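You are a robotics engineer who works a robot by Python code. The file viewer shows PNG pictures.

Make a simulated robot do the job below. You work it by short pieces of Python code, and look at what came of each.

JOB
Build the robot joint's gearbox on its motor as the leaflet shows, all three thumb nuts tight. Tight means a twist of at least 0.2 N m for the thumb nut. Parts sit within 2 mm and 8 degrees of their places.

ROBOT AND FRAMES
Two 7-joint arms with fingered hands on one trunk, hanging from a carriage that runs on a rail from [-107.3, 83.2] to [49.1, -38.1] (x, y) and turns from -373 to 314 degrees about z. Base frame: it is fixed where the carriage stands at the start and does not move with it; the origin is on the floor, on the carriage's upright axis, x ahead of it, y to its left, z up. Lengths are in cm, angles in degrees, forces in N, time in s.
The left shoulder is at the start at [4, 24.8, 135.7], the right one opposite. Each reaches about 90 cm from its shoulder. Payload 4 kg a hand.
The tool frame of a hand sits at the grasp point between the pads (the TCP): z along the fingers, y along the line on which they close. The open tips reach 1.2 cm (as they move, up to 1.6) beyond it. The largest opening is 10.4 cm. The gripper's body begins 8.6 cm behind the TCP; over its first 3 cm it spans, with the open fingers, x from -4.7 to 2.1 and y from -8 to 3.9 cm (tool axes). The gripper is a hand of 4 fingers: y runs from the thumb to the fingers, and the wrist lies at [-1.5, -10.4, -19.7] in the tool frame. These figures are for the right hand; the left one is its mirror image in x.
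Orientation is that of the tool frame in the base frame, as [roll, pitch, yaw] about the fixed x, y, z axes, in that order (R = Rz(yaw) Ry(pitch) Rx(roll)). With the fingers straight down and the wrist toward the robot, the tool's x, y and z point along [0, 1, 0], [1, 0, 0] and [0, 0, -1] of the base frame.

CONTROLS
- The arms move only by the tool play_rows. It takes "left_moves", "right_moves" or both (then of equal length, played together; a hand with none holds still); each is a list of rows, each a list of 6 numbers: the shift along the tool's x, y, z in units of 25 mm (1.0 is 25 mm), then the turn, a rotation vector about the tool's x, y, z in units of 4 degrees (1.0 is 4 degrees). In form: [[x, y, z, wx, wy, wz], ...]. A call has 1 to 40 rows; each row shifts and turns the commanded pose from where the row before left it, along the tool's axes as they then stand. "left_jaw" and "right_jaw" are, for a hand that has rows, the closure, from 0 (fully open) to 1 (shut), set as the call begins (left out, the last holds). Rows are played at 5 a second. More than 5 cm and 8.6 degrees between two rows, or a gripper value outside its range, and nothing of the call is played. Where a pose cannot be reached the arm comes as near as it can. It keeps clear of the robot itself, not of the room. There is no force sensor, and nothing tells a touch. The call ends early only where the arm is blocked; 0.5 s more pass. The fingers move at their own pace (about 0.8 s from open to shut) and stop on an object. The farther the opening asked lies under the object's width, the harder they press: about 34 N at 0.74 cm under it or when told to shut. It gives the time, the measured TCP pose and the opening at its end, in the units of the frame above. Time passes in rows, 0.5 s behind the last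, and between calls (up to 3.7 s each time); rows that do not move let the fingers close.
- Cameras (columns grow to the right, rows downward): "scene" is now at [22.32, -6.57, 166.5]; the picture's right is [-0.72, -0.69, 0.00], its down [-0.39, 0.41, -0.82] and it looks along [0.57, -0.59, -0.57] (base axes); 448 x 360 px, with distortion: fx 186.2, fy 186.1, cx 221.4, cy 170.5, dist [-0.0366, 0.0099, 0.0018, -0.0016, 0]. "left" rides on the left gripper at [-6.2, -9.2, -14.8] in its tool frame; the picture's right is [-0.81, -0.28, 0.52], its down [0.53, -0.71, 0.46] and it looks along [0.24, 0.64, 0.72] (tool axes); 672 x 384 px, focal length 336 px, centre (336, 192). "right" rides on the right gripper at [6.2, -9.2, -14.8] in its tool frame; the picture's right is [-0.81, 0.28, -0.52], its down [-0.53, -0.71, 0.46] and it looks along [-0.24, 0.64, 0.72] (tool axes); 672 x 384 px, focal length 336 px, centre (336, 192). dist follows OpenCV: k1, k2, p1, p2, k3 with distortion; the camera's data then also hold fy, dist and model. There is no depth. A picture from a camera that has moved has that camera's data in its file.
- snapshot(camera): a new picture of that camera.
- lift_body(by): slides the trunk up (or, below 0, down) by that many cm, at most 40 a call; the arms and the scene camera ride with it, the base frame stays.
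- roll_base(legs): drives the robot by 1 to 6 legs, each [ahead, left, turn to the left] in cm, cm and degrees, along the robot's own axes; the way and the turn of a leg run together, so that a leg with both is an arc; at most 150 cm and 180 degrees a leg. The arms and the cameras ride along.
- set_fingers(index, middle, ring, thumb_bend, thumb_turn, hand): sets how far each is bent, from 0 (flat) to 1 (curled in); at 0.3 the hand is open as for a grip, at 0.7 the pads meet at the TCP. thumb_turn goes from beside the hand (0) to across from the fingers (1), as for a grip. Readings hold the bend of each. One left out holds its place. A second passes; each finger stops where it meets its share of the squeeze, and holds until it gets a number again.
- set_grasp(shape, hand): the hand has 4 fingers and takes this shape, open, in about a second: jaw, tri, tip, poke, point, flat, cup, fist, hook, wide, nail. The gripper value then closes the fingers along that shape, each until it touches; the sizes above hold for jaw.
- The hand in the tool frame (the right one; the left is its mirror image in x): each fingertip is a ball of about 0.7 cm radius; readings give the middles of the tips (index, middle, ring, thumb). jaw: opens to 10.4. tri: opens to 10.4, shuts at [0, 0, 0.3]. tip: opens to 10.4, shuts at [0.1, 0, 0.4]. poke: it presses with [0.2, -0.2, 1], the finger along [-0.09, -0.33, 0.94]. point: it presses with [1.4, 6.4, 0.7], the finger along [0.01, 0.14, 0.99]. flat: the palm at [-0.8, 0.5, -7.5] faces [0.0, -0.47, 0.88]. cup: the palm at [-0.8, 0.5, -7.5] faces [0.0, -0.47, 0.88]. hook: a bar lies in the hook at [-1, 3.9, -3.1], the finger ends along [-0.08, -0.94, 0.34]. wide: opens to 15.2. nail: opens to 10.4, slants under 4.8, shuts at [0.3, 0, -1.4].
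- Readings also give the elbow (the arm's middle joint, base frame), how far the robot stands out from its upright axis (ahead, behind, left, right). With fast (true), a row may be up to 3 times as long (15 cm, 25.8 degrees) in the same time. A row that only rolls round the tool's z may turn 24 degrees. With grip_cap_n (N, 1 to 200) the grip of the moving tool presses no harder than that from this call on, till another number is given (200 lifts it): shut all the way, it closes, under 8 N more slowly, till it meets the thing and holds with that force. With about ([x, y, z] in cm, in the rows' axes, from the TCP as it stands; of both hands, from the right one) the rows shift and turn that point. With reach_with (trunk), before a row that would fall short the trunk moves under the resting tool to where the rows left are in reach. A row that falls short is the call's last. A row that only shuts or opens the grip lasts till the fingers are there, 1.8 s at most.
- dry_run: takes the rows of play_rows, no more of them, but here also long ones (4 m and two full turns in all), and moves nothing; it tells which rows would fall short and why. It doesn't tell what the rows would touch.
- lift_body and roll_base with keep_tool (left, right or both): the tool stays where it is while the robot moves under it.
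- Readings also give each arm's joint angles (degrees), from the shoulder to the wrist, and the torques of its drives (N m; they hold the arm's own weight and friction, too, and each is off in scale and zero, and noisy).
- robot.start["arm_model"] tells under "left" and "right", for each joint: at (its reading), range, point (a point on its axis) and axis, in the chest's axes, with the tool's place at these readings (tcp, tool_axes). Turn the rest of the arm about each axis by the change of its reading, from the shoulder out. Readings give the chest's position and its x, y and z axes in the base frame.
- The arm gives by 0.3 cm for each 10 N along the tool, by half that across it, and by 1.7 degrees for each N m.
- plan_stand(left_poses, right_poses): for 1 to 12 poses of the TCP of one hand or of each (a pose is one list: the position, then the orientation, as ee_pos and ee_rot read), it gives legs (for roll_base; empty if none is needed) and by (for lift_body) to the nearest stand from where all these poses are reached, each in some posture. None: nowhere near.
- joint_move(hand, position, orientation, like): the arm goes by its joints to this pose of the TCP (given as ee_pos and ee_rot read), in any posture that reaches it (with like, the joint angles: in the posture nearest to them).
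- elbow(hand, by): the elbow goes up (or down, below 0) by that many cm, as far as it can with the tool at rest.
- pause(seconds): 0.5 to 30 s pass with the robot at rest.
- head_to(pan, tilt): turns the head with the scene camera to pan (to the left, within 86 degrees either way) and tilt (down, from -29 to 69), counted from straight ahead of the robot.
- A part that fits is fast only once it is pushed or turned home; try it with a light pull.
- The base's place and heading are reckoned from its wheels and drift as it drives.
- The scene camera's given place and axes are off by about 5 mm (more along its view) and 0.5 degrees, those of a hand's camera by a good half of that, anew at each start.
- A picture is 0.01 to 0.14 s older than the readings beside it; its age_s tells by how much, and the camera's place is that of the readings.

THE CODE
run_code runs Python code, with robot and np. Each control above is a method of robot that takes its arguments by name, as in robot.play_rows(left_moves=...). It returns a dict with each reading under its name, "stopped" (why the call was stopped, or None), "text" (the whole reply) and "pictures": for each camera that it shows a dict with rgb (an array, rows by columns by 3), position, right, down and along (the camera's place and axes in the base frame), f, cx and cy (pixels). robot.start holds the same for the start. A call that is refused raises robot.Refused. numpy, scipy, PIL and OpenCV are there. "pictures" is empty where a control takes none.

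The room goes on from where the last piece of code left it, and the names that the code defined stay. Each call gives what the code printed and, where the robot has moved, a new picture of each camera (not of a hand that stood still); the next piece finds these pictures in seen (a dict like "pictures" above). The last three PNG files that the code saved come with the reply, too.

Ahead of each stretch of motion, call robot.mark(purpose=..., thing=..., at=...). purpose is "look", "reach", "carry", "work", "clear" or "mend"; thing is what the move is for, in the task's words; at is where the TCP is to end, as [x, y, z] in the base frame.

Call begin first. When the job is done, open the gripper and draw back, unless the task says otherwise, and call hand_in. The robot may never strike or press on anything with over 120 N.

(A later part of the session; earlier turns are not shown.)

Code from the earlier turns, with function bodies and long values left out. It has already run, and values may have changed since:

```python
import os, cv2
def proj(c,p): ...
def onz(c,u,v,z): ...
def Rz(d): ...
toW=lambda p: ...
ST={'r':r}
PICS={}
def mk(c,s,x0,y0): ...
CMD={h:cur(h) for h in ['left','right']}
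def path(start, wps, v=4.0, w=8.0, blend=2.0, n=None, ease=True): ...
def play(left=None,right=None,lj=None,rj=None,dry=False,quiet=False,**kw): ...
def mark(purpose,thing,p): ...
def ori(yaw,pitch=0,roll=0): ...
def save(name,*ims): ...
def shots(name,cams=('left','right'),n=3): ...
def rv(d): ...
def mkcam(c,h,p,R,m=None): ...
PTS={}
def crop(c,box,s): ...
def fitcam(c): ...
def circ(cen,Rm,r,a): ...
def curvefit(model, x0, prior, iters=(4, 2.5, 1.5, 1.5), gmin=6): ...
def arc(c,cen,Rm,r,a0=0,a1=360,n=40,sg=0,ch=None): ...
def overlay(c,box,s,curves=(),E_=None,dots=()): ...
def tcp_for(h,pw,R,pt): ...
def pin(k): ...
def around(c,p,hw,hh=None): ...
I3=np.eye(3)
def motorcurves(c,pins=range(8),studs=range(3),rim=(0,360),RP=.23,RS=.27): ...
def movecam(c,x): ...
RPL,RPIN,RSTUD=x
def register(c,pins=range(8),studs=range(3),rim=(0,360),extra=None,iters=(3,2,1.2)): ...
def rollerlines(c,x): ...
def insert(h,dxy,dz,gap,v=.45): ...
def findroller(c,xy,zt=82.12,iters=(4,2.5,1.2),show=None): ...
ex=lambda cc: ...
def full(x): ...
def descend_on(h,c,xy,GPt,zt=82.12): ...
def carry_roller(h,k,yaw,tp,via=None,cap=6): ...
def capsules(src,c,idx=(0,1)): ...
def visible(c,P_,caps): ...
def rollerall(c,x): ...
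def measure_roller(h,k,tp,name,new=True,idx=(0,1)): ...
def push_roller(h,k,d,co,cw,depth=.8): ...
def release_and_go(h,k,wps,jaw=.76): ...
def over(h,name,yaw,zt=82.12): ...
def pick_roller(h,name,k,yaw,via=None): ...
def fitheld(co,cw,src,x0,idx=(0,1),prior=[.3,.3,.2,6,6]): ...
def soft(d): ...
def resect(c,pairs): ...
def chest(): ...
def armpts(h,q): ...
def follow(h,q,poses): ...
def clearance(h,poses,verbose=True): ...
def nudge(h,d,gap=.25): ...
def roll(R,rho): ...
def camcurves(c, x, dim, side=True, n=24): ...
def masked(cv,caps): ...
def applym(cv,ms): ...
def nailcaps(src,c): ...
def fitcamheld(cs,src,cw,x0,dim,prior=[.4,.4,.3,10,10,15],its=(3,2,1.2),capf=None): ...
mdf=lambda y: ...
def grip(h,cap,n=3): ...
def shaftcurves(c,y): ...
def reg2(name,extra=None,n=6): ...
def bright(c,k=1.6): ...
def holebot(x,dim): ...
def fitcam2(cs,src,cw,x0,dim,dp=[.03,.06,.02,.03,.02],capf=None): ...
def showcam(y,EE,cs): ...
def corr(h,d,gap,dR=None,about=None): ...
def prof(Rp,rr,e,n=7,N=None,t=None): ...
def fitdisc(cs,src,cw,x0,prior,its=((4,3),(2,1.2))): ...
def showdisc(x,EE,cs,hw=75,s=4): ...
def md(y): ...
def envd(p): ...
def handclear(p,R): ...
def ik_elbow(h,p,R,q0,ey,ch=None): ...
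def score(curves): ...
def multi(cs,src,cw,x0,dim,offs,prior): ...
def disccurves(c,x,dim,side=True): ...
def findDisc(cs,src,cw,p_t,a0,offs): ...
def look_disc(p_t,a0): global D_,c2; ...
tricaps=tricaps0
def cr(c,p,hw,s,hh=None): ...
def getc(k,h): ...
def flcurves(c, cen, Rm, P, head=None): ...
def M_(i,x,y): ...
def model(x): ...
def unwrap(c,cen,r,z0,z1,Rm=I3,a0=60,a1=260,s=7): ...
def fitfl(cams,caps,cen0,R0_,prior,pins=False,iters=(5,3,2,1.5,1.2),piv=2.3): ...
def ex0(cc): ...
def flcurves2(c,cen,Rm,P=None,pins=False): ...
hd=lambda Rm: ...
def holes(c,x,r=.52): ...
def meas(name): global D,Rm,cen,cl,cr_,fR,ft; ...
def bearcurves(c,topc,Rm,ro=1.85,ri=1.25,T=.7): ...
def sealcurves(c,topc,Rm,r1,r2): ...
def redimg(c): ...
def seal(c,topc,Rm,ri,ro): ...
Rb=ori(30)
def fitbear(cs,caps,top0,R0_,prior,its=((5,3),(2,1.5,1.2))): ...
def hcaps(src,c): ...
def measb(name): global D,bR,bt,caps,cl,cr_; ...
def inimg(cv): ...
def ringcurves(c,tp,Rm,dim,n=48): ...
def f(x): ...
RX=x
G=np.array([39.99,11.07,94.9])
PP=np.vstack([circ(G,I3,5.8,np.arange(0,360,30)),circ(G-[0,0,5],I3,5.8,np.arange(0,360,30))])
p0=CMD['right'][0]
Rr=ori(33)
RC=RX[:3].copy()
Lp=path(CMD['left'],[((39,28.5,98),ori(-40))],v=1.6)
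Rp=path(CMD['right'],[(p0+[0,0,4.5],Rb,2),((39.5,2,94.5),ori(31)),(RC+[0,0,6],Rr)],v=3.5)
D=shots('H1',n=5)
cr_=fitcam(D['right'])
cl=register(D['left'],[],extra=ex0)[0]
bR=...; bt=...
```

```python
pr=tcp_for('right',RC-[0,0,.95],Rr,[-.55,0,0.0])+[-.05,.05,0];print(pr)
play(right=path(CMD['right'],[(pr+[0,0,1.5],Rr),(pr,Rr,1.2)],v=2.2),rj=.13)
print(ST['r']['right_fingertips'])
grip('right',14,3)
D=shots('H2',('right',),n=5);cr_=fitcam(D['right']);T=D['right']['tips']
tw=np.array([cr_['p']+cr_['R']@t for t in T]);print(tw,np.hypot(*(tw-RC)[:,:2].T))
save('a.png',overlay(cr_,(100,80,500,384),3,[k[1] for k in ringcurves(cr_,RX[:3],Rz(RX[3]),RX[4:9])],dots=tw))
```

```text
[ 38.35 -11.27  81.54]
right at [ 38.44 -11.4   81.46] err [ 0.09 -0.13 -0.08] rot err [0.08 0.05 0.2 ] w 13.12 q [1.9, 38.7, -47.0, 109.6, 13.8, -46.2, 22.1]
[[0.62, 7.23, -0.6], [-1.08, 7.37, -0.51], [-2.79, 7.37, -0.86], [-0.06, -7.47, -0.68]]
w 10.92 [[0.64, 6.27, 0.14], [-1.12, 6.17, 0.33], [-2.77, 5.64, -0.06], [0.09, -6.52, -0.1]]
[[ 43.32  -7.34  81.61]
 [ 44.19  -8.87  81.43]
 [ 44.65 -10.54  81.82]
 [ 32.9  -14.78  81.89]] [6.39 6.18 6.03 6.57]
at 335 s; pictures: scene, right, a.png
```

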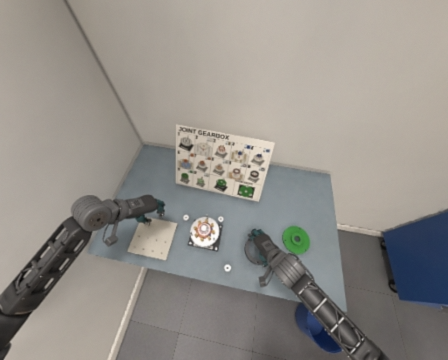

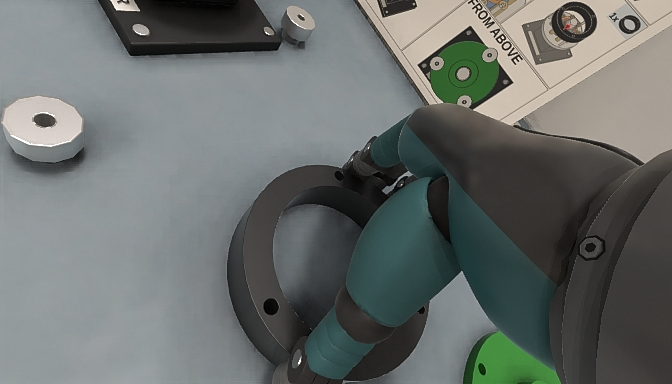

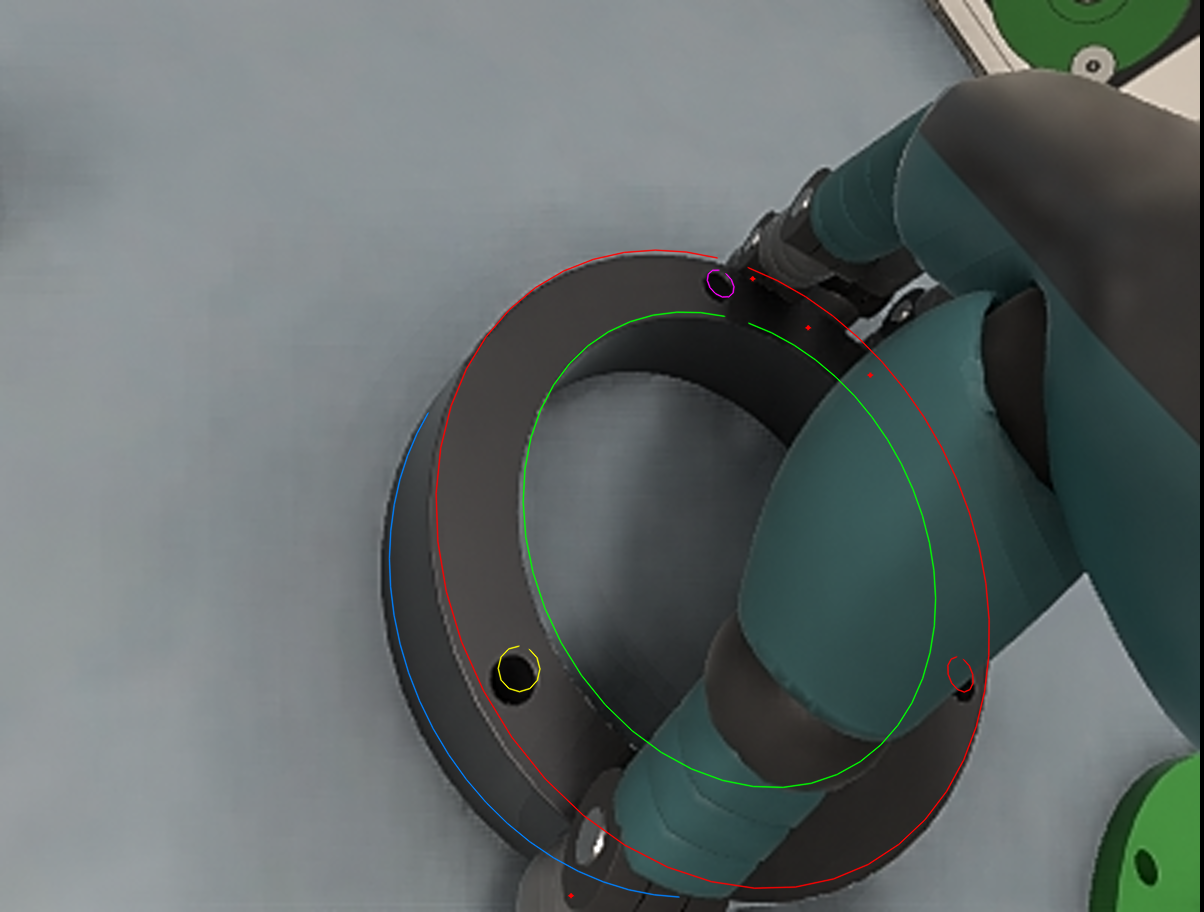

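```python
mark('carry','housing ring',[40,11,89.2])
p0=CMD['right'][0]
play(right=path(CMD['right'],[(p0+[0,0,3],Rr)],v=1.0))
D=shots('H3',('right',),n=5);cr_=fitcam(D['right']);print(D['right']['tips'])
# hand mask from colour: teal/own-hand pixels are rejected by the capsule model
def widecaps(src,c):
    T=src['tips'];W_=lambda v:c['p']+c['R']@np.array(v);out=[]
    for j in (0,1,2): out+=[(W_(T[j]),W_(T[j]+[0,.6,-2]),.8),(W_(T[j]+[0,.6,-2]),W_(T[j]+[0,.3,-5]),.95),(W_(T[j]+[0,.3,-5]),W_([T[j][0],3,-9]),1.2)]
    out+=[(W_(T[3]),W_(T[3]+[0,.5,-2.2]),.95),(W_(T[3]+[0,.5,-2.2]),W_([0,-4.4,-5]),1.15),(W_([0,-4.4,-5]),W_([-.3,-2.5,-8]),2.0)]
    out+=[(W_([x_,-3,-10]),W_([x_,2,-9.5]),2.2) for x_ in (0,-2.6)]+[(W_([-1.2,-3,-10]),W_([-1.5,-10,-19]),3.3)]
    return out
RD=[5.8,4.38,2.47,.34,5.17]
def fitring(cs,caps,tp0,R0_,prior,its=((5,3),(2,1.5,1.2)),extra=(),gmin=3):
    x=np.zeros(6)
    def f(x): return sum([ringcurves(c,tp0+x[:3],rv(x[3:])@R0_,RD,72) for c in cs],[])
    for it in its:
        cv=f(x);m1=masked(cv,list(caps)+list(extra));m2=inimg(cv)
        ms=[None if a is None or b is None or not (a&b).any() else a&b for a,b in zip(m1,m2)]
        x,sd,E_=curvefit(lambda y:applym(f(y),ms),x,prior,it,gmin=gmin)
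    print('x',x,'sd',sd);return tp0+x[:3],rv(x[3:])@R0_,list(zip(applym(f(x),ms),E_))
c2=fitcam(PICS['H2']['right'])
t0=cr_['p']+cr_['R']@(c2['R'].T@(RC-c2['p'])+[0,-.2,0])
rt,rR,ME=fitring([cr_],widecaps(D['right'],cr_),t0,Rz(58.6),[.3,.3,.3,3,3,2])
print(rt,rR[:,2],hd(rR));rtool=cr_['R'].T@(rt-cr_['p']);rRt=cr_['R'].T@rR;print(rtool)
save('a.png',overlay(cr_,(150,100,500,384),3.5,[k[1] for k in ringcurves(cr_,rt,rR,RD)],[e for m,e in ME]))
```

```text
right at [ 38.32 -11.27  84.64] err [-0.04  0.    0.1 ] rot err [ 0.  -0.   0.1] w 10.77 q [2.2, 40.6, -45.8, 114.9, 15.4, -50.5, 22.6]
[[ 0.64  6.27  0.14]
 [-1.12  6.17  0.33]
 [-2.77  5.64 -0.06]
 [-0.15 -6.54 -0.09]]
x [-0.02 -0.04 -0.   -0.29 -0.52  0.8 ] sd [0.01 0.   0.02 0.18 0.1  0.1 ]
[ 38.6  -11.93  85.37] [-0.01  0.    1.  ] 59.39517502269201
[-0.65 -0.23 -0.76]
at 337 s; pictures: scene, right, a.png
```

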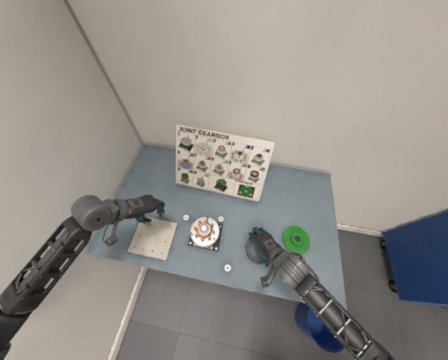

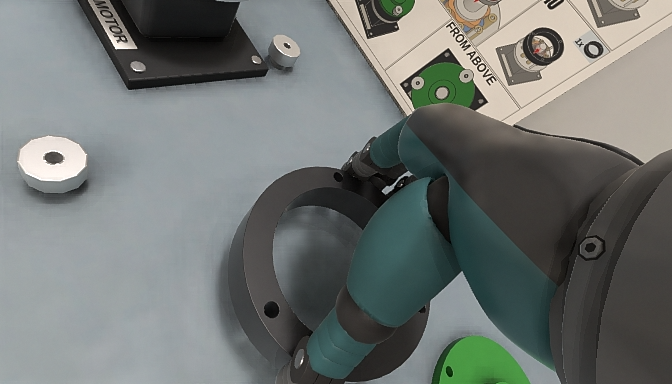

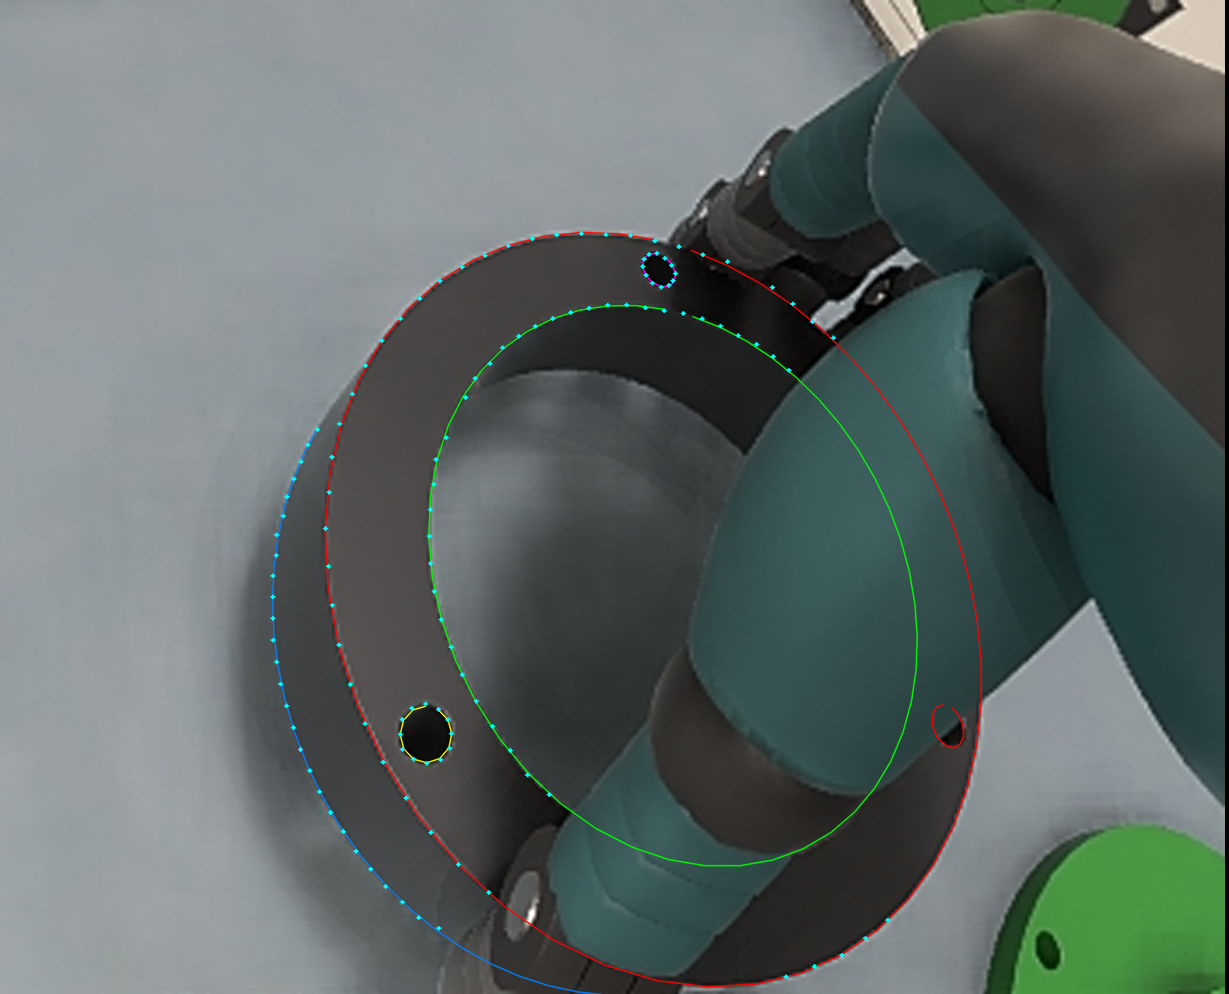

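```python
AX=np.array([39.99,11.07,0])
Rt=Rz(120.6)@rRt.T
pt=AX+[0,0,95.1]-Rt@rtool-[0,0,.08]
p0=CMD['right'][0]
Rp=path(CMD['right'],[(p0+[0,1,7],ori(48)),((38.8,-3,95.3),ori(70)),(pt+[0,-1.5,1.0],Rt),(pt,Rt,1)],v=2.8,w=7)
clearance('right',Rp);print(len(Rp))
play(right=Rp)
def regm(c,caps):
    # register on what is visible of the motor: plate rim, studs, rollers
    c0=fitcam(c)
    cv=motorcurves(c0,[],range(3),(0,360),RPIN,RSTUD)+ex0(c0)
    cv=applym(cv,masked(cv,caps));cv=applym(cv,inimg(cv))
    P_=np.vstack([k[1] for k in cv]);Q_=np.vstack([k[2] for k in cv])
    x,sd,E_=curvefit(lambda x:[(movecam(c0,x),P_,Q_,0,None)],np.zeros(6),[.07]*3+[.15]*3,(3,2,1.2),gmin=5)
    cc=movecam(c0,x);e,n,ok=E_[0];d=((proj(cc,P_)-e)*n).sum(1);E_=[(e,n,ok&(abs(d)<.6))]
    print('reg',c['hand'],x,'sd',sd,'inl',E_[0][2].sum(),'/',len(d),'off',cc['p']-c['cmd'][0]);return cc,E_
def ringcaps(tp,Rm): return [(tp+Rm@Rz(a)@[5.09,0,z],tp+Rm@Rz(a+15)@[5.09,0,z],.9) for a in range(0,360,15) for z in (-.6,-1.25,-1.9)]
def measr(name):
    global D,cl,cr_,rt,rR,rtool,rRt
    D=shots(name,n=6);c0=fitcam(D['right']);print(D['right']['tips'].tolist())
    caps=widecaps(D['right'],c0);rt=c0['p']+c0['R']@rtool;rR=c0['R']@rRt
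    (cl,El),(cr_,Er)=[regm(D[h],caps+ringcaps(rt,rR)) for h in ('left','right')]
    rt,rR,ME=fitring([cl,cr_],widecaps(D['right'],cr_),cr_['p']+cr_['R']@rtool,cr_['R']@rRt,[.3,.3,.3,3,3,2])
    rtool=cr_['R'].T@(rt-cr_['p']);rRt=cr_['R'].T@rR
    print('top',rt,'axis',rR[:,2],'head',hd(rR),'tool',rtool)
    for k in range(3): print('hole',k,(rt+rR@Rz(120*k-120)@[5.17,0,-RD[2]]-PTS['st%d'%k]).round(2))
    save('a.png',*[overlay(c,around(c,rt-[0,0,3.5],140,130),3.2,[k[1] for k in ringcurves(c,rt,rR,RD)],[e for m,e in ME if m[0] is c]+E) for c,E in ((cl,El),(cr_,Er))])
measr('H4')
```

```text
ik err 0.01 max elbow y -29.9 max wrist y 1.0 end q [ 39.  14. -65.  94.  60. -66. -32.]
15
right at [39.33 11.12 94.39] err [ 0.01 -0.12  0.12] rot err [-0.25 -0.05  0.14] w 10.69 q [38.5, 13.9, -65.0, 93.9, 59.7, -67.0, -32.1]
[[0.71, 6.2, 0.17], [-1.12, 6.17, 0.33], [-2.81, 5.69, 0.03], [0.09, -6.53, -0.13]]
reg left [-0.06 -0.07 -0.07  0.04 -0.09  0.17] sd [0.03 0.03 0.05 0.11 0.12 0.08] inl 105 / 189 off [-0.27  0.18  0.02]
reg right [ 0.08  0.09  0.07  0.11  0.   -0.03] sd [0.01 0.02 0.03 0.14 0.14 0.08] inl 67 / 124 off [ 0.07 -0.05  0.09]
x [-0.04  0.03 -0.12  0.29  0.07 -0.71] sd [0.   0.   0.01 0.08 0.15 0.09]
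top [40.03 11.05 94.99] axis [ 0. -0.  1.] head 119.94669960681642 tool [-0.62 -0.2  -0.63]
hole 0 [ 0.03 -0.08  0.42]
hole 1 [0.08 0.02 0.44]
hole 2 [-0.02  0.01  0.42]
at 340 s; pictures: scene, right, a.png
```

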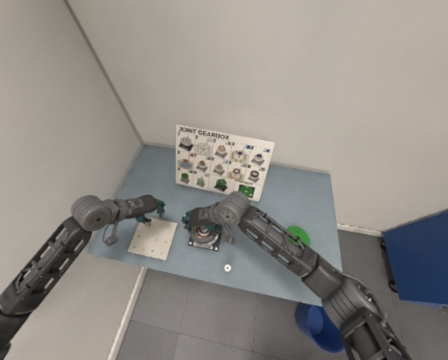

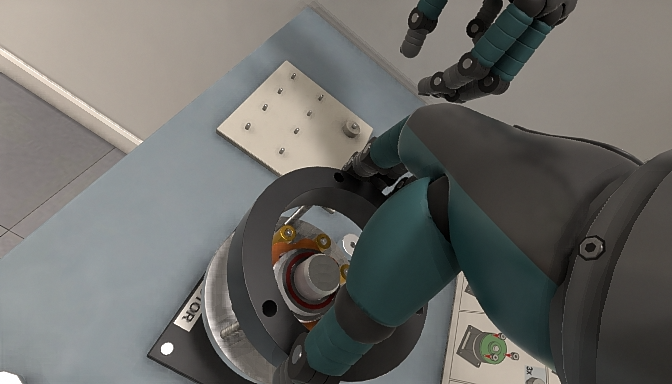

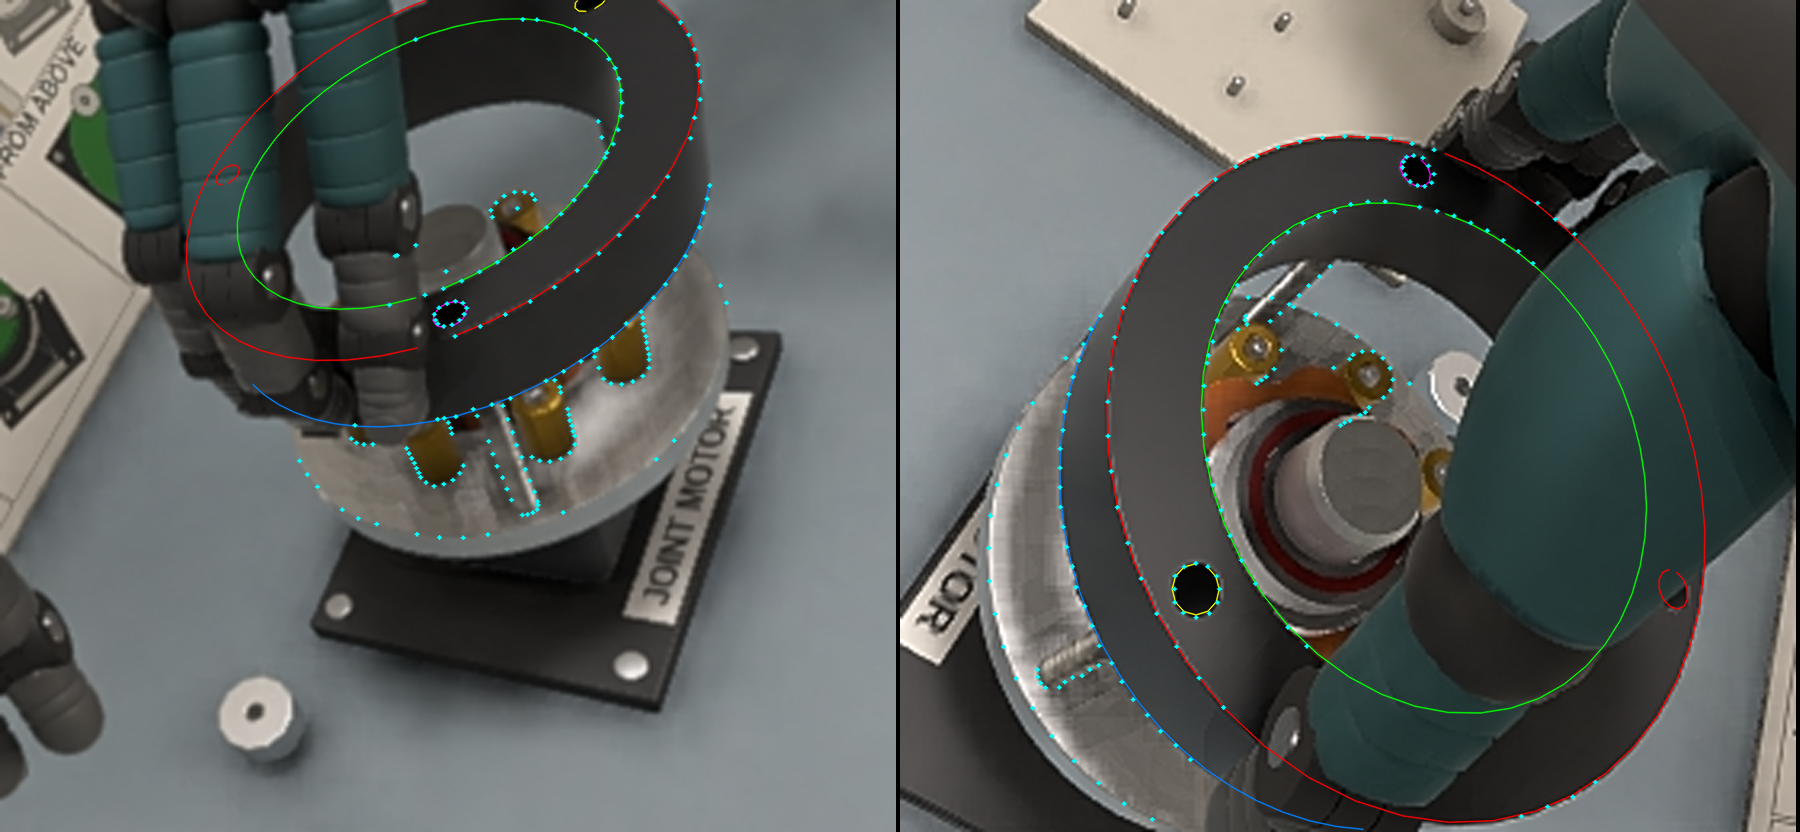

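```python
dR=Rz(120.55)@rR.T;cb=rt-rR[:,2]*RD[2]
d=cb-(AX+[0,0,92.09])
a=corr('right',d,.2,dR,cb);b=corr('right',d,-.7,dR,cb)
play(right=path(CMD['right'],[a,b],v=.25,w=.6))
measr('H5')
```

```text
right at [39.28 11.12 93.22] err [-0.02 -0.13  0.08] rot err [-0.05  0.11 -0.07] w 10.95 q [37.9, 13.7, -65.4, 92.4, 59.9, -65.8, -33.8]
[[0.71, 6.2, 0.17], [-1.05, 6.13, 0.38], [-2.73, 5.7, 0.12], [0.06, -6.45, -0.11]]
reg left [-0.03 -0.06 -0.08 -0.    0.04  0.15] sd [0.03 0.03 0.05 0.1  0.13 0.08] inl 80 / 158 off [-0.23  0.17  0.  ]
reg right [ 0.06  0.07  0.06  0.08  0.07 -0.07] sd [0.01 0.01 0.03 0.13 0.14 0.08] inl 76 / 122 off [ 0.09 -0.07  0.06]
x [ 0.04  0.03  0.01 -0.67  0.82  0.51] sd [0.   0.   0.01 0.07 0.14 0.09]
top [40.06 11.07 93.84] axis [0.02 0.01 1.  ] head 120.83437801400908 tool [-0.66 -0.17 -0.64]
hole 0 [ 0.03 -0.01 -0.81]
hole 1 [ 0.01 -0.04 -0.71]
hole 2 [ 0.04 -0.04 -0.64]
at 342 s; pictures: scene, right, a.png
```

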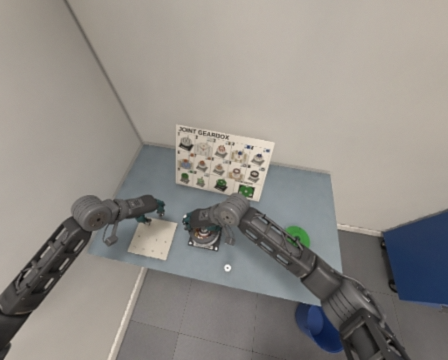

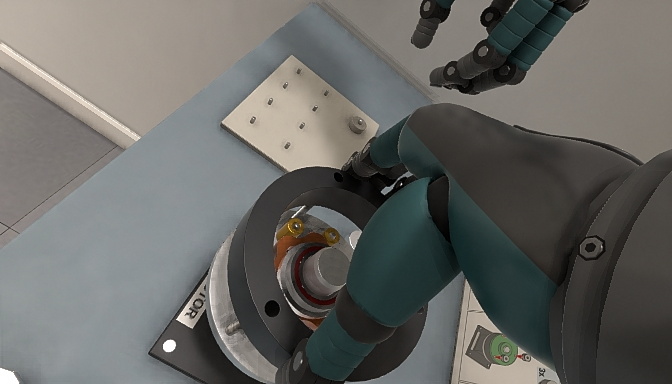

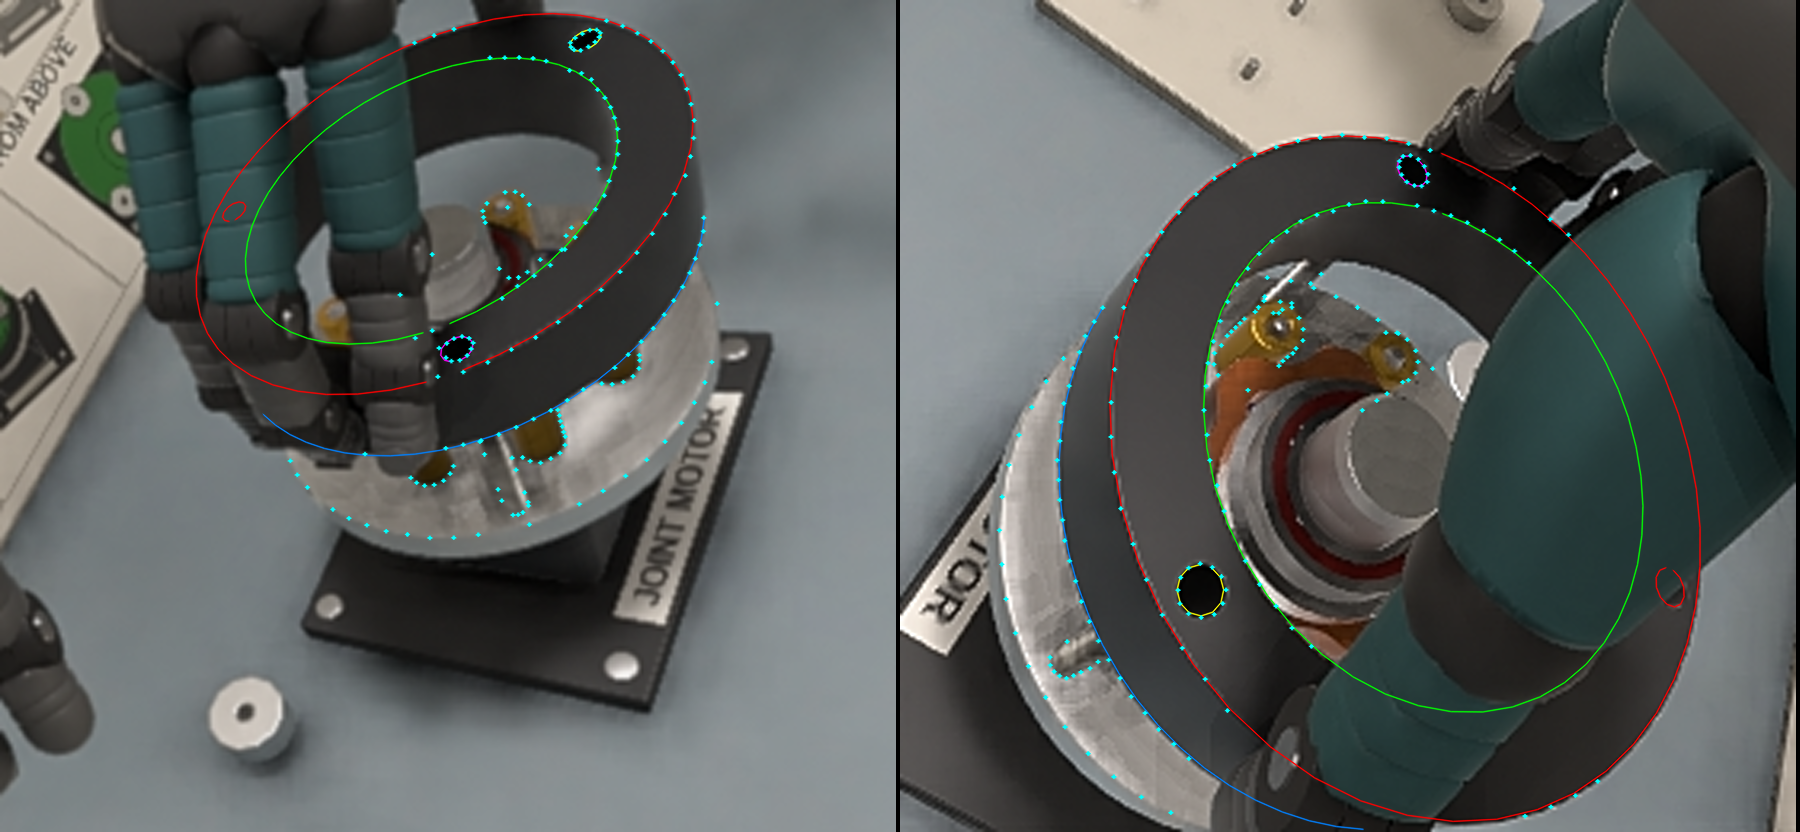

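```python
dR=Rz(120.65)@rR.T;cb=rt-rR[:,2]*RD[2]
d=cb-(AX+[0,0,87.54]);print(d)
a=corr('right',d,d[2]-.6,dR,cb);b=corr('right',d,0.0,dR,cb)
play(right=path(CMD['right'],[a,b],v=.45,w=.6))
measr('H6')
```

```text
[ 0.03 -0.02  3.83]
right at [39.31 11.18 89.41] err [ 0.05 -0.06  0.11] rot err [-0.31 -0.09  0.21] w 10.98 q [35.6, 13.4, -66.7, 88.7, 58.4, -61.4, -37.3]
[[0.59, 6.12, 0.15], [-1.12, 6.11, 0.3], [-2.73, 5.7, 0.12], [0.06, -6.45, -0.11]]
reg left [-0.06  0.01  0.01  0.1  -0.03  0.12] sd [0.03 0.03 0.05 0.1  0.13 0.09] inl 70 / 130 off [-0.26  0.25  0.09]
reg right [ 0.09  0.1  -0.04  0.08 -0.07 -0.12] sd [0.01 0.02 0.03 0.1  0.11 0.06] inl 83 / 139 off [ 0.09 -0.02  0.09]
x [ 0.02 -0.04  0.03  0.01  0.82 -0.44] sd [0.   0.   0.01 0.08 0.14 0.11]
top [40.02 11.07 90.07] axis [0.01 0.   1.  ] head 120.41176026394474 tool [-0.67 -0.21 -0.68]
hole 0 [ 0.01 -0.03 -4.54]
hole 1 [ 0.02  0.   -4.48]
hole 2 [-0.01 -0.   -4.45]
at 344 s; pictures: scene, right, a.png
```

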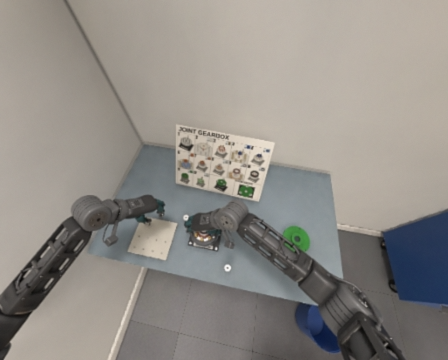

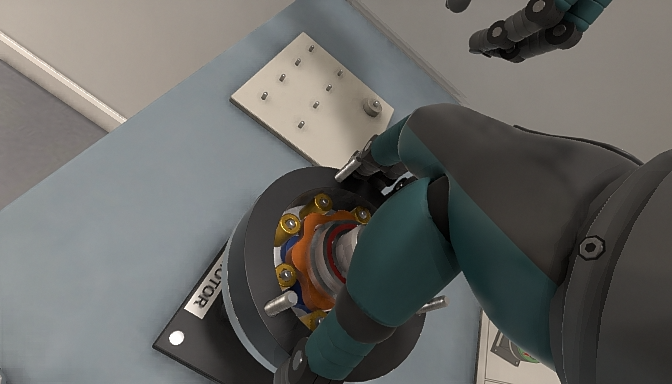

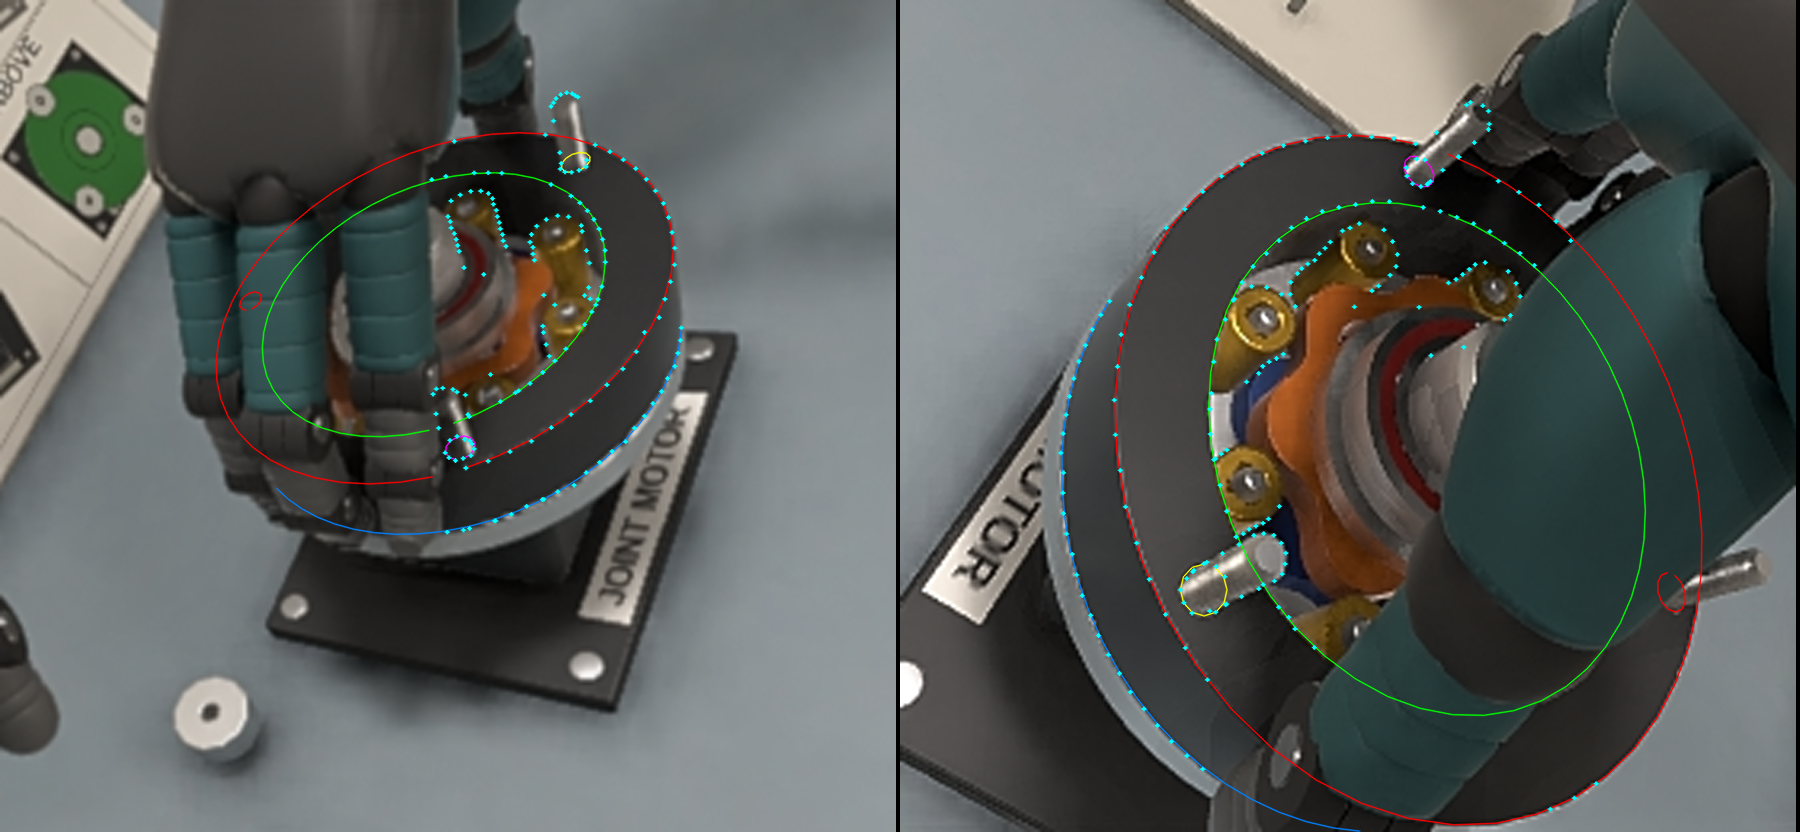

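```python
CC=np.array([45.9,-27.6,80.5])
L_=[]
for k,d in PICS.items():
    if not isinstance(d,dict): continue
    for h,c in d.items():
        if isinstance(c,dict) and 'rgb' in c and h!='scene':
            P_=circ(CC,I3,5.8,np.arange(0,360,30))
            if ((P_-c['position'])@c['along']>0).all():
                u=proj(c,P_);m=(u[:,0]>0)&(u[:,0]<672)&(u[:,1]>0)&(u[:,1]<384)
                if m.sum()>4:
                    px=c['rgb'][u[m,1].astype(int),u[m,0].astype(int)].astype(int)
                    P2=circ(CC,I3,4,np.arange(0,360,30));u2=proj(c,P2);m2=(u2[:,0]>0)&(u2[:,0]<672)&(u2[:,1]>0)&(u2[:,1]<384)
                    px=c['rgb'][u2[m2,1].astype(int),u2[m2,0].astype(int)].astype(int);g=((px[:,1]-px[:,2])>25).sum()
                    if g>3: print(k,h,m.sum(),g,np.round(c['position'],1))
VC=[('stand','right'),('stand','left'),('N','left'),('OC3','left')]
CCs=[getc(*v) for v in VC]
save('a.png',*[around(c,CC,80,60) and crop(c,around(c,CC,80,60),5) for c in CCs[:2]])
save('b.png',*[crop(c,around(c,CC,80,60),5) for c in CCs[2:]])
```

```text
start right 12 12 [ -2.3 -10.6 132.5]
stand right 12 12 [ 33.9 -39.6 132.6]
stand left 7 8 [ 36.3 -11.6 130. ]
N left 12 7 [ 35.  18. 107.]
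O left 8 6 [ 35.1  17.9 105.3]
O2 left 8 8 [ 35.6  18.  105.4]
O3 left 8 8 [ 35.5  18.  105.2]
O4 left 10 6 [ 34.5  17.7 106. ]
O5 left 10 8 [ 35.  18. 106.]
O6 left 10 6 [ 34.8  18.2 105.9]
OC1 left 7 8 [23.3 23.3 95.8]
OC2 left 7 6 [23.4 22.  93.6]
OC3 left 7 9 [22.9 24.1 97.3]
at 344 s; pictures: a.png, b.png
```

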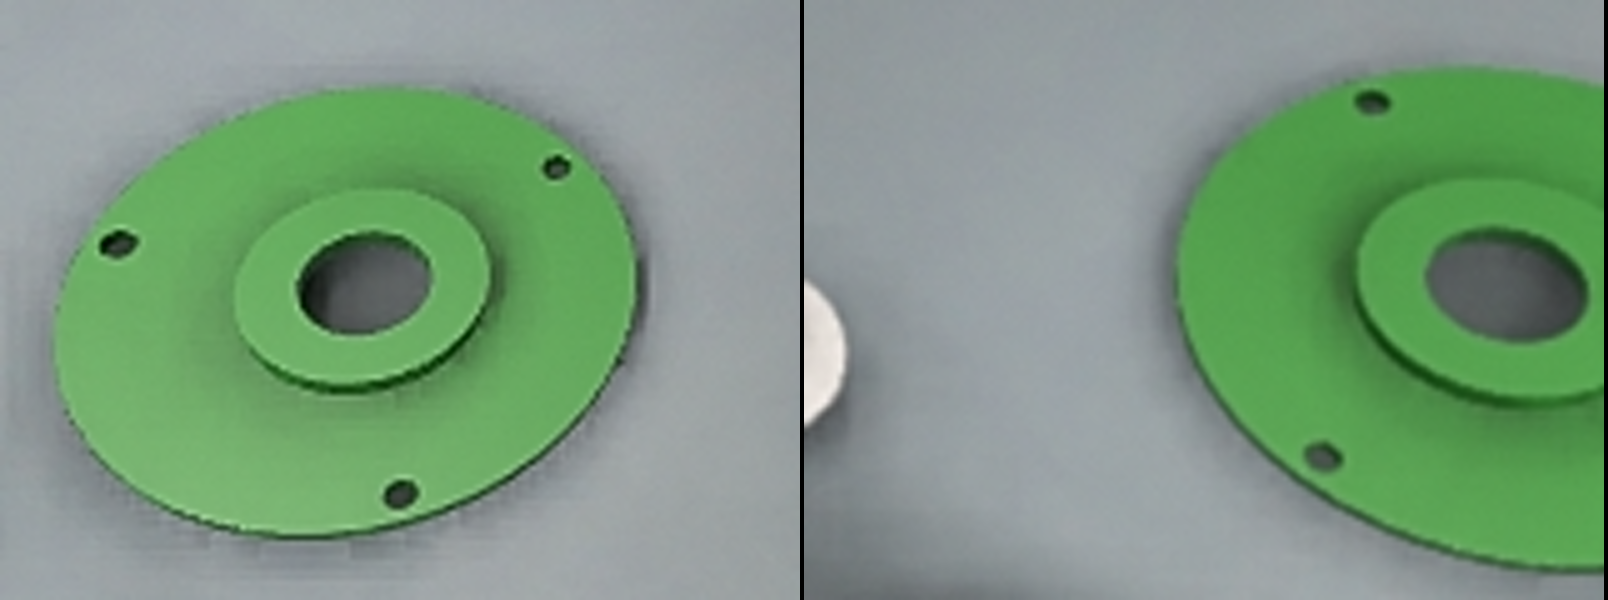

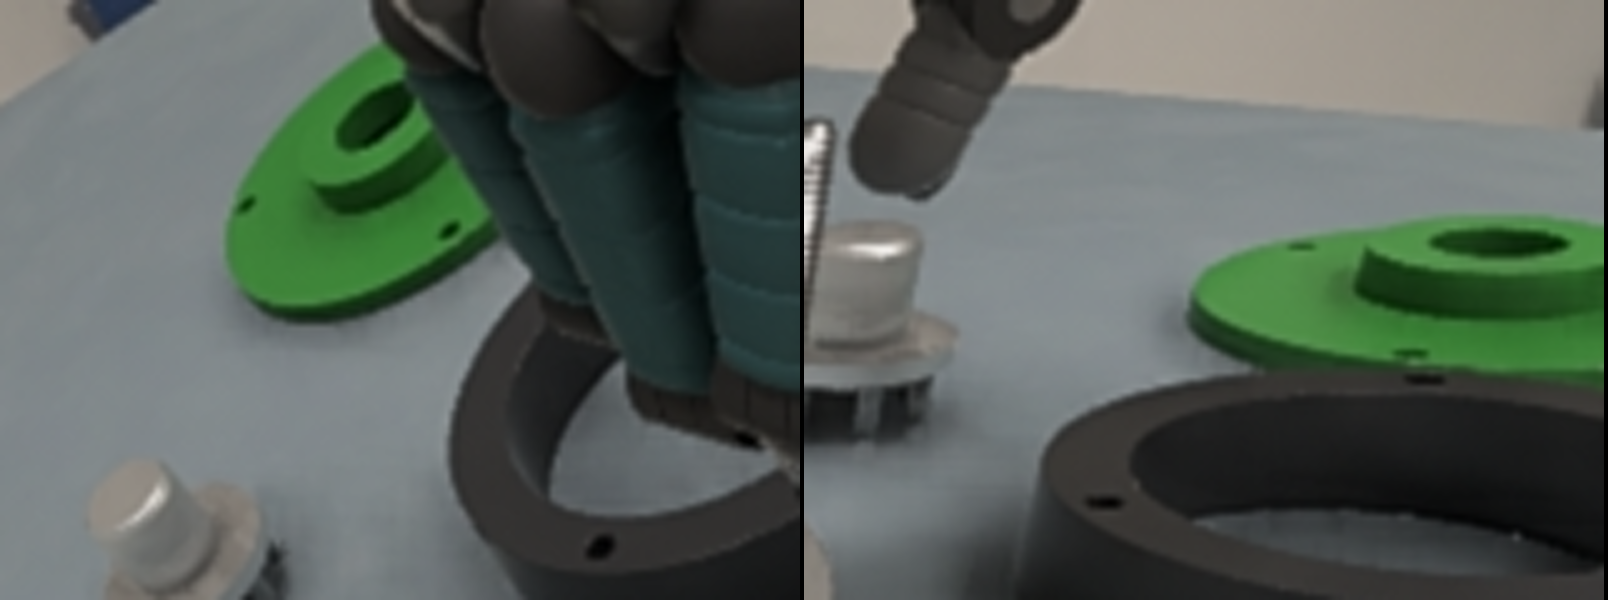

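```python
def covcurves(c,tp,Rm,dim,n=48):
    # tp: centre of plate top
    Ro,T,Rhub,Hh,Ri,rh=dim;tp=np.array(tp,float);ax=Rm[:,2]
    v=Rm.T@(c['position']-tp);a0=np.degrees(np.arctan2(v[1],v[0]));dd=np.hypot(*v[:2]);da=np.degrees(np.arccos(min(Ro/dd,1)));dh=np.degrees(np.arccos(min(Rhub/dd,1)))
    out=[arc(c,tp,Rm,Ro,0,360-360/n,n),arc(c,tp-ax*T,Rm,Ro,a0-da*.8,a0+da*.8+.1,n//3),arc(c,tp+ax*Hh,Rm,Rhub,0,350,n//2),arc(c,tp,Rm,Rhub,a0-dh*.8,a0+dh*.8,n//4),arc(c,tp+ax*Hh,Rm,Ri,0,340,n//3)]
    for k in range(3): out.append(arc(c,tp+Rm@Rz(120*k)@[5.17,0,0],Rm,rh,0,330,12))
    return out
c=CCs[0];b=around(c,CC,80,60);m=mk(c,5,b[0],b[1])
hs=np.array([onz(*m(*u),80.55) for u in [(118,244),(556,168),(400,494)]]);cc=hs.mean(0);print(cc,np.degrees(np.arctan2(*(hs-cc)[:,[1,0]].T)),np.hypot(*(hs-cc)[:,:2].T))
h0=np.degrees(np.arctan2(*(hs-cc)[0,[1,0]]))
def f(x):
    out=[]
    for j,c in enumerate(CCs):
        o=x[10+2*j:12+2*j];out+=covcurves(dict(c,cx=c['cx']+o[0],cy=c['cy']+o[1]),x[:3],Rz(x[3]),x[4:10])
    return out
def greenmask(cv):
    out=[]
    for k in cv:
        g=k[0]['rgb'].astype(int);g=((g[...,1]-g[...,2])>18)&((g[...,1]-g[...,0])>12);g=cv2.dilate(g.astype(np.uint8),np.ones((5,5)))
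        u=proj(k[0],k[1]).round().astype(int);m=(u[:,0]>4)&(u[:,0]<668)&(u[:,1]>4)&(u[:,1]<380);m[m]=g[u[m,1],u[m,0]]>0
        out.append(m if m.any() else None)
    return out
x=np.array([*cc,h0,5.8,.5,2.5,1.0,1.35,.34]+[0]*8)
for it in [(4,3),(2,1.5),(1.2,1)]:
    ms=greenmask(f(x));x,sd,E_=curvefit(lambda y:applym(f(y),ms),x,[.2,.2,.05,2,.05,.1,.2,.2,.1,.03]+[.7]*8,it,gmin=3)
print(x,sd);CX=x
save('a.png',*[overlay(c,around(c,CC,80,60),5,[k[1] for k in covcurves(c,x[:3],Rz(x[3]),x[4:10])]) for c in (CCs[0],CCs[3])])
```

```text
[ 45.96 -27.46  80.55] [ 105.14  -14.76 -134.82] [5.17 5.17 5.18]
[ 45.88 -27.62  80.69 105.1    5.8    0.73   2.5    1.11   1.32   0.33  -0.64  -0.81  -0.54   0.45  -0.64  -1.08   0.94  -0.97] [0.03 0.04 0.04 0.09 0.01 0.02 0.01 0.01 0.01 0.01 0.41 0.29 0.41 0.32 0.25 0.26 0.35 0.3 ]
at 344 s; pictures: a.png
```

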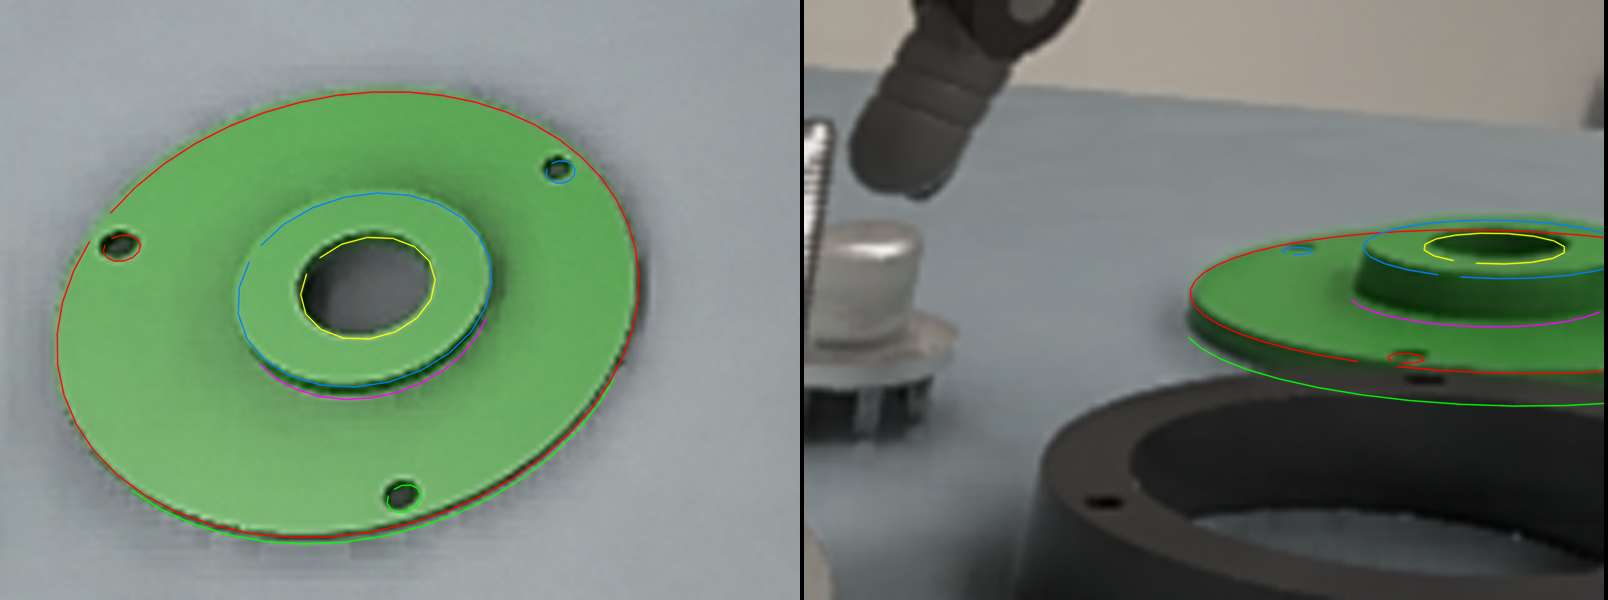

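```python
p0,R0_=CMD['right']
mark('clear','housing ring',p0+[0,0,5])
play(right=[(p0,R0_)]*2,rj=.15,quiet=True)
CC=np.array([45.9,-27.55,80.65]);Rc=ori(64.5)
mark('reach','cover',CC+[0,0,1.1])
Rp=path(CMD['right'],[(p0+[0,0,5.2],R0_,2.5),((41,-2,95),ori(86)),(CC+[-.5,2,8],ori(66)),(CC+[0,0,6],Rc,2.5)],v=4)
clearance('right',Rp)
play(right=Rp)
ST['r']=robot.set_grasp(shape='tri',hand='right')
pc=tcp_for('right',CC+[0,0,.72],Rc,[0,.05,.35])
play(right=path(CMD['right'],[(pc+[0,0,1.6],Rc)],v=1.5),rj=.38)
D=shots('J1',n=5);cr_=fitcam(D['right']);T=D['right']['tips'];print(T)
tw=np.array([cr_['p']+cr_['R']@t for t in T]);print(tw)
def f(x): return covcurves(cr_,x[:3],Rz(x[3]),x[4:10],72)
x=np.array([*CC,105.1,5.8,.6,2.5,1.0,1.33,.34]);caps=tricaps(D['right'],cr_)
def andm(*ms):
    out=[]
    for t in zip(*ms):
        if any(a is None for a in t): out.append(None);continue
        m=np.all(t,0);out.append(m if m.any() else None)
    return out
for it in [(5,3),(2,1.5),(1.2,1)]:
    cv=f(x);ms=andm(greenmask(cv),masked(cv,caps+[(x[:3]+[0,0,.45],x[:3]+[0,0,.5],0)]));x,sd,E_=curvefit(lambda y:applym(f(y),ms),x,[.3,.3,.1,2,.01,.1,.2,.2,.1,.03],it,gmin=3)
print(x,sd);CX=x
cl=regm(D['left'],ringcaps(AX+[0,0,90.02],I3))[0]
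save('a.png',overlay(cr_,(150,100,500,384),3,[k[1] for k in f(x)],E_,dots=tw),overlay(cl,around(cl,AX+[0,0,89],100),4,[k[1] for k in ringcurves(cl,AX+[0,0,90.02],Rz(.6),RD)]))
```

```text
ik err 0.01 max elbow y -29.6 max wrist y 0.9 end q [ 18.  57. -44.  95.  85. -47. -52.]
right at [ 46.03 -27.68  86.82] err [ 0.13 -0.13  0.17] rot err [-0.22 -0.23 -0.3 ] w 13.11 q [18.3, 57.2, -43.9, 95.0, 85.0, -46.3, -51.8]
right at [ 45.84 -27.57  83.33] err [ 0.02 -0.01  0.05] rot err [-0.22 -0.23 -0.2 ] w 6.46 q [17.3, 53.9, -44.8, 90.1, 85.0, -44.6, -56.0]
[[ 0.79  3.8   0.38]
 [-0.92  3.83  0.4 ]
 [-2.53 -0.68 -5.56]
 [-0.03 -3.87  0.36]]
[[ 46.75 -23.89  82.92]
 [ 48.3  -24.61  82.91]
 [ 47.77 -29.34  88.89]
 [ 44.15 -31.16  82.96]]
[ 45.87 -27.66  80.77 105.16   5.8    0.77   2.5    1.12   1.34   0.35] [0.01 0.01 0.02 0.08 0.01 0.02 0.01 0.01 0.01 0.01]
reg left [-0.05 -0.03 -0.04  0.1   0.03  0.11] sd [0.03 0.02 0.04 0.1  0.11 0.06] inl 118 / 244 off [-0.25  0.21  0.04]
at 352 s; pictures: scene, right, a.png
```

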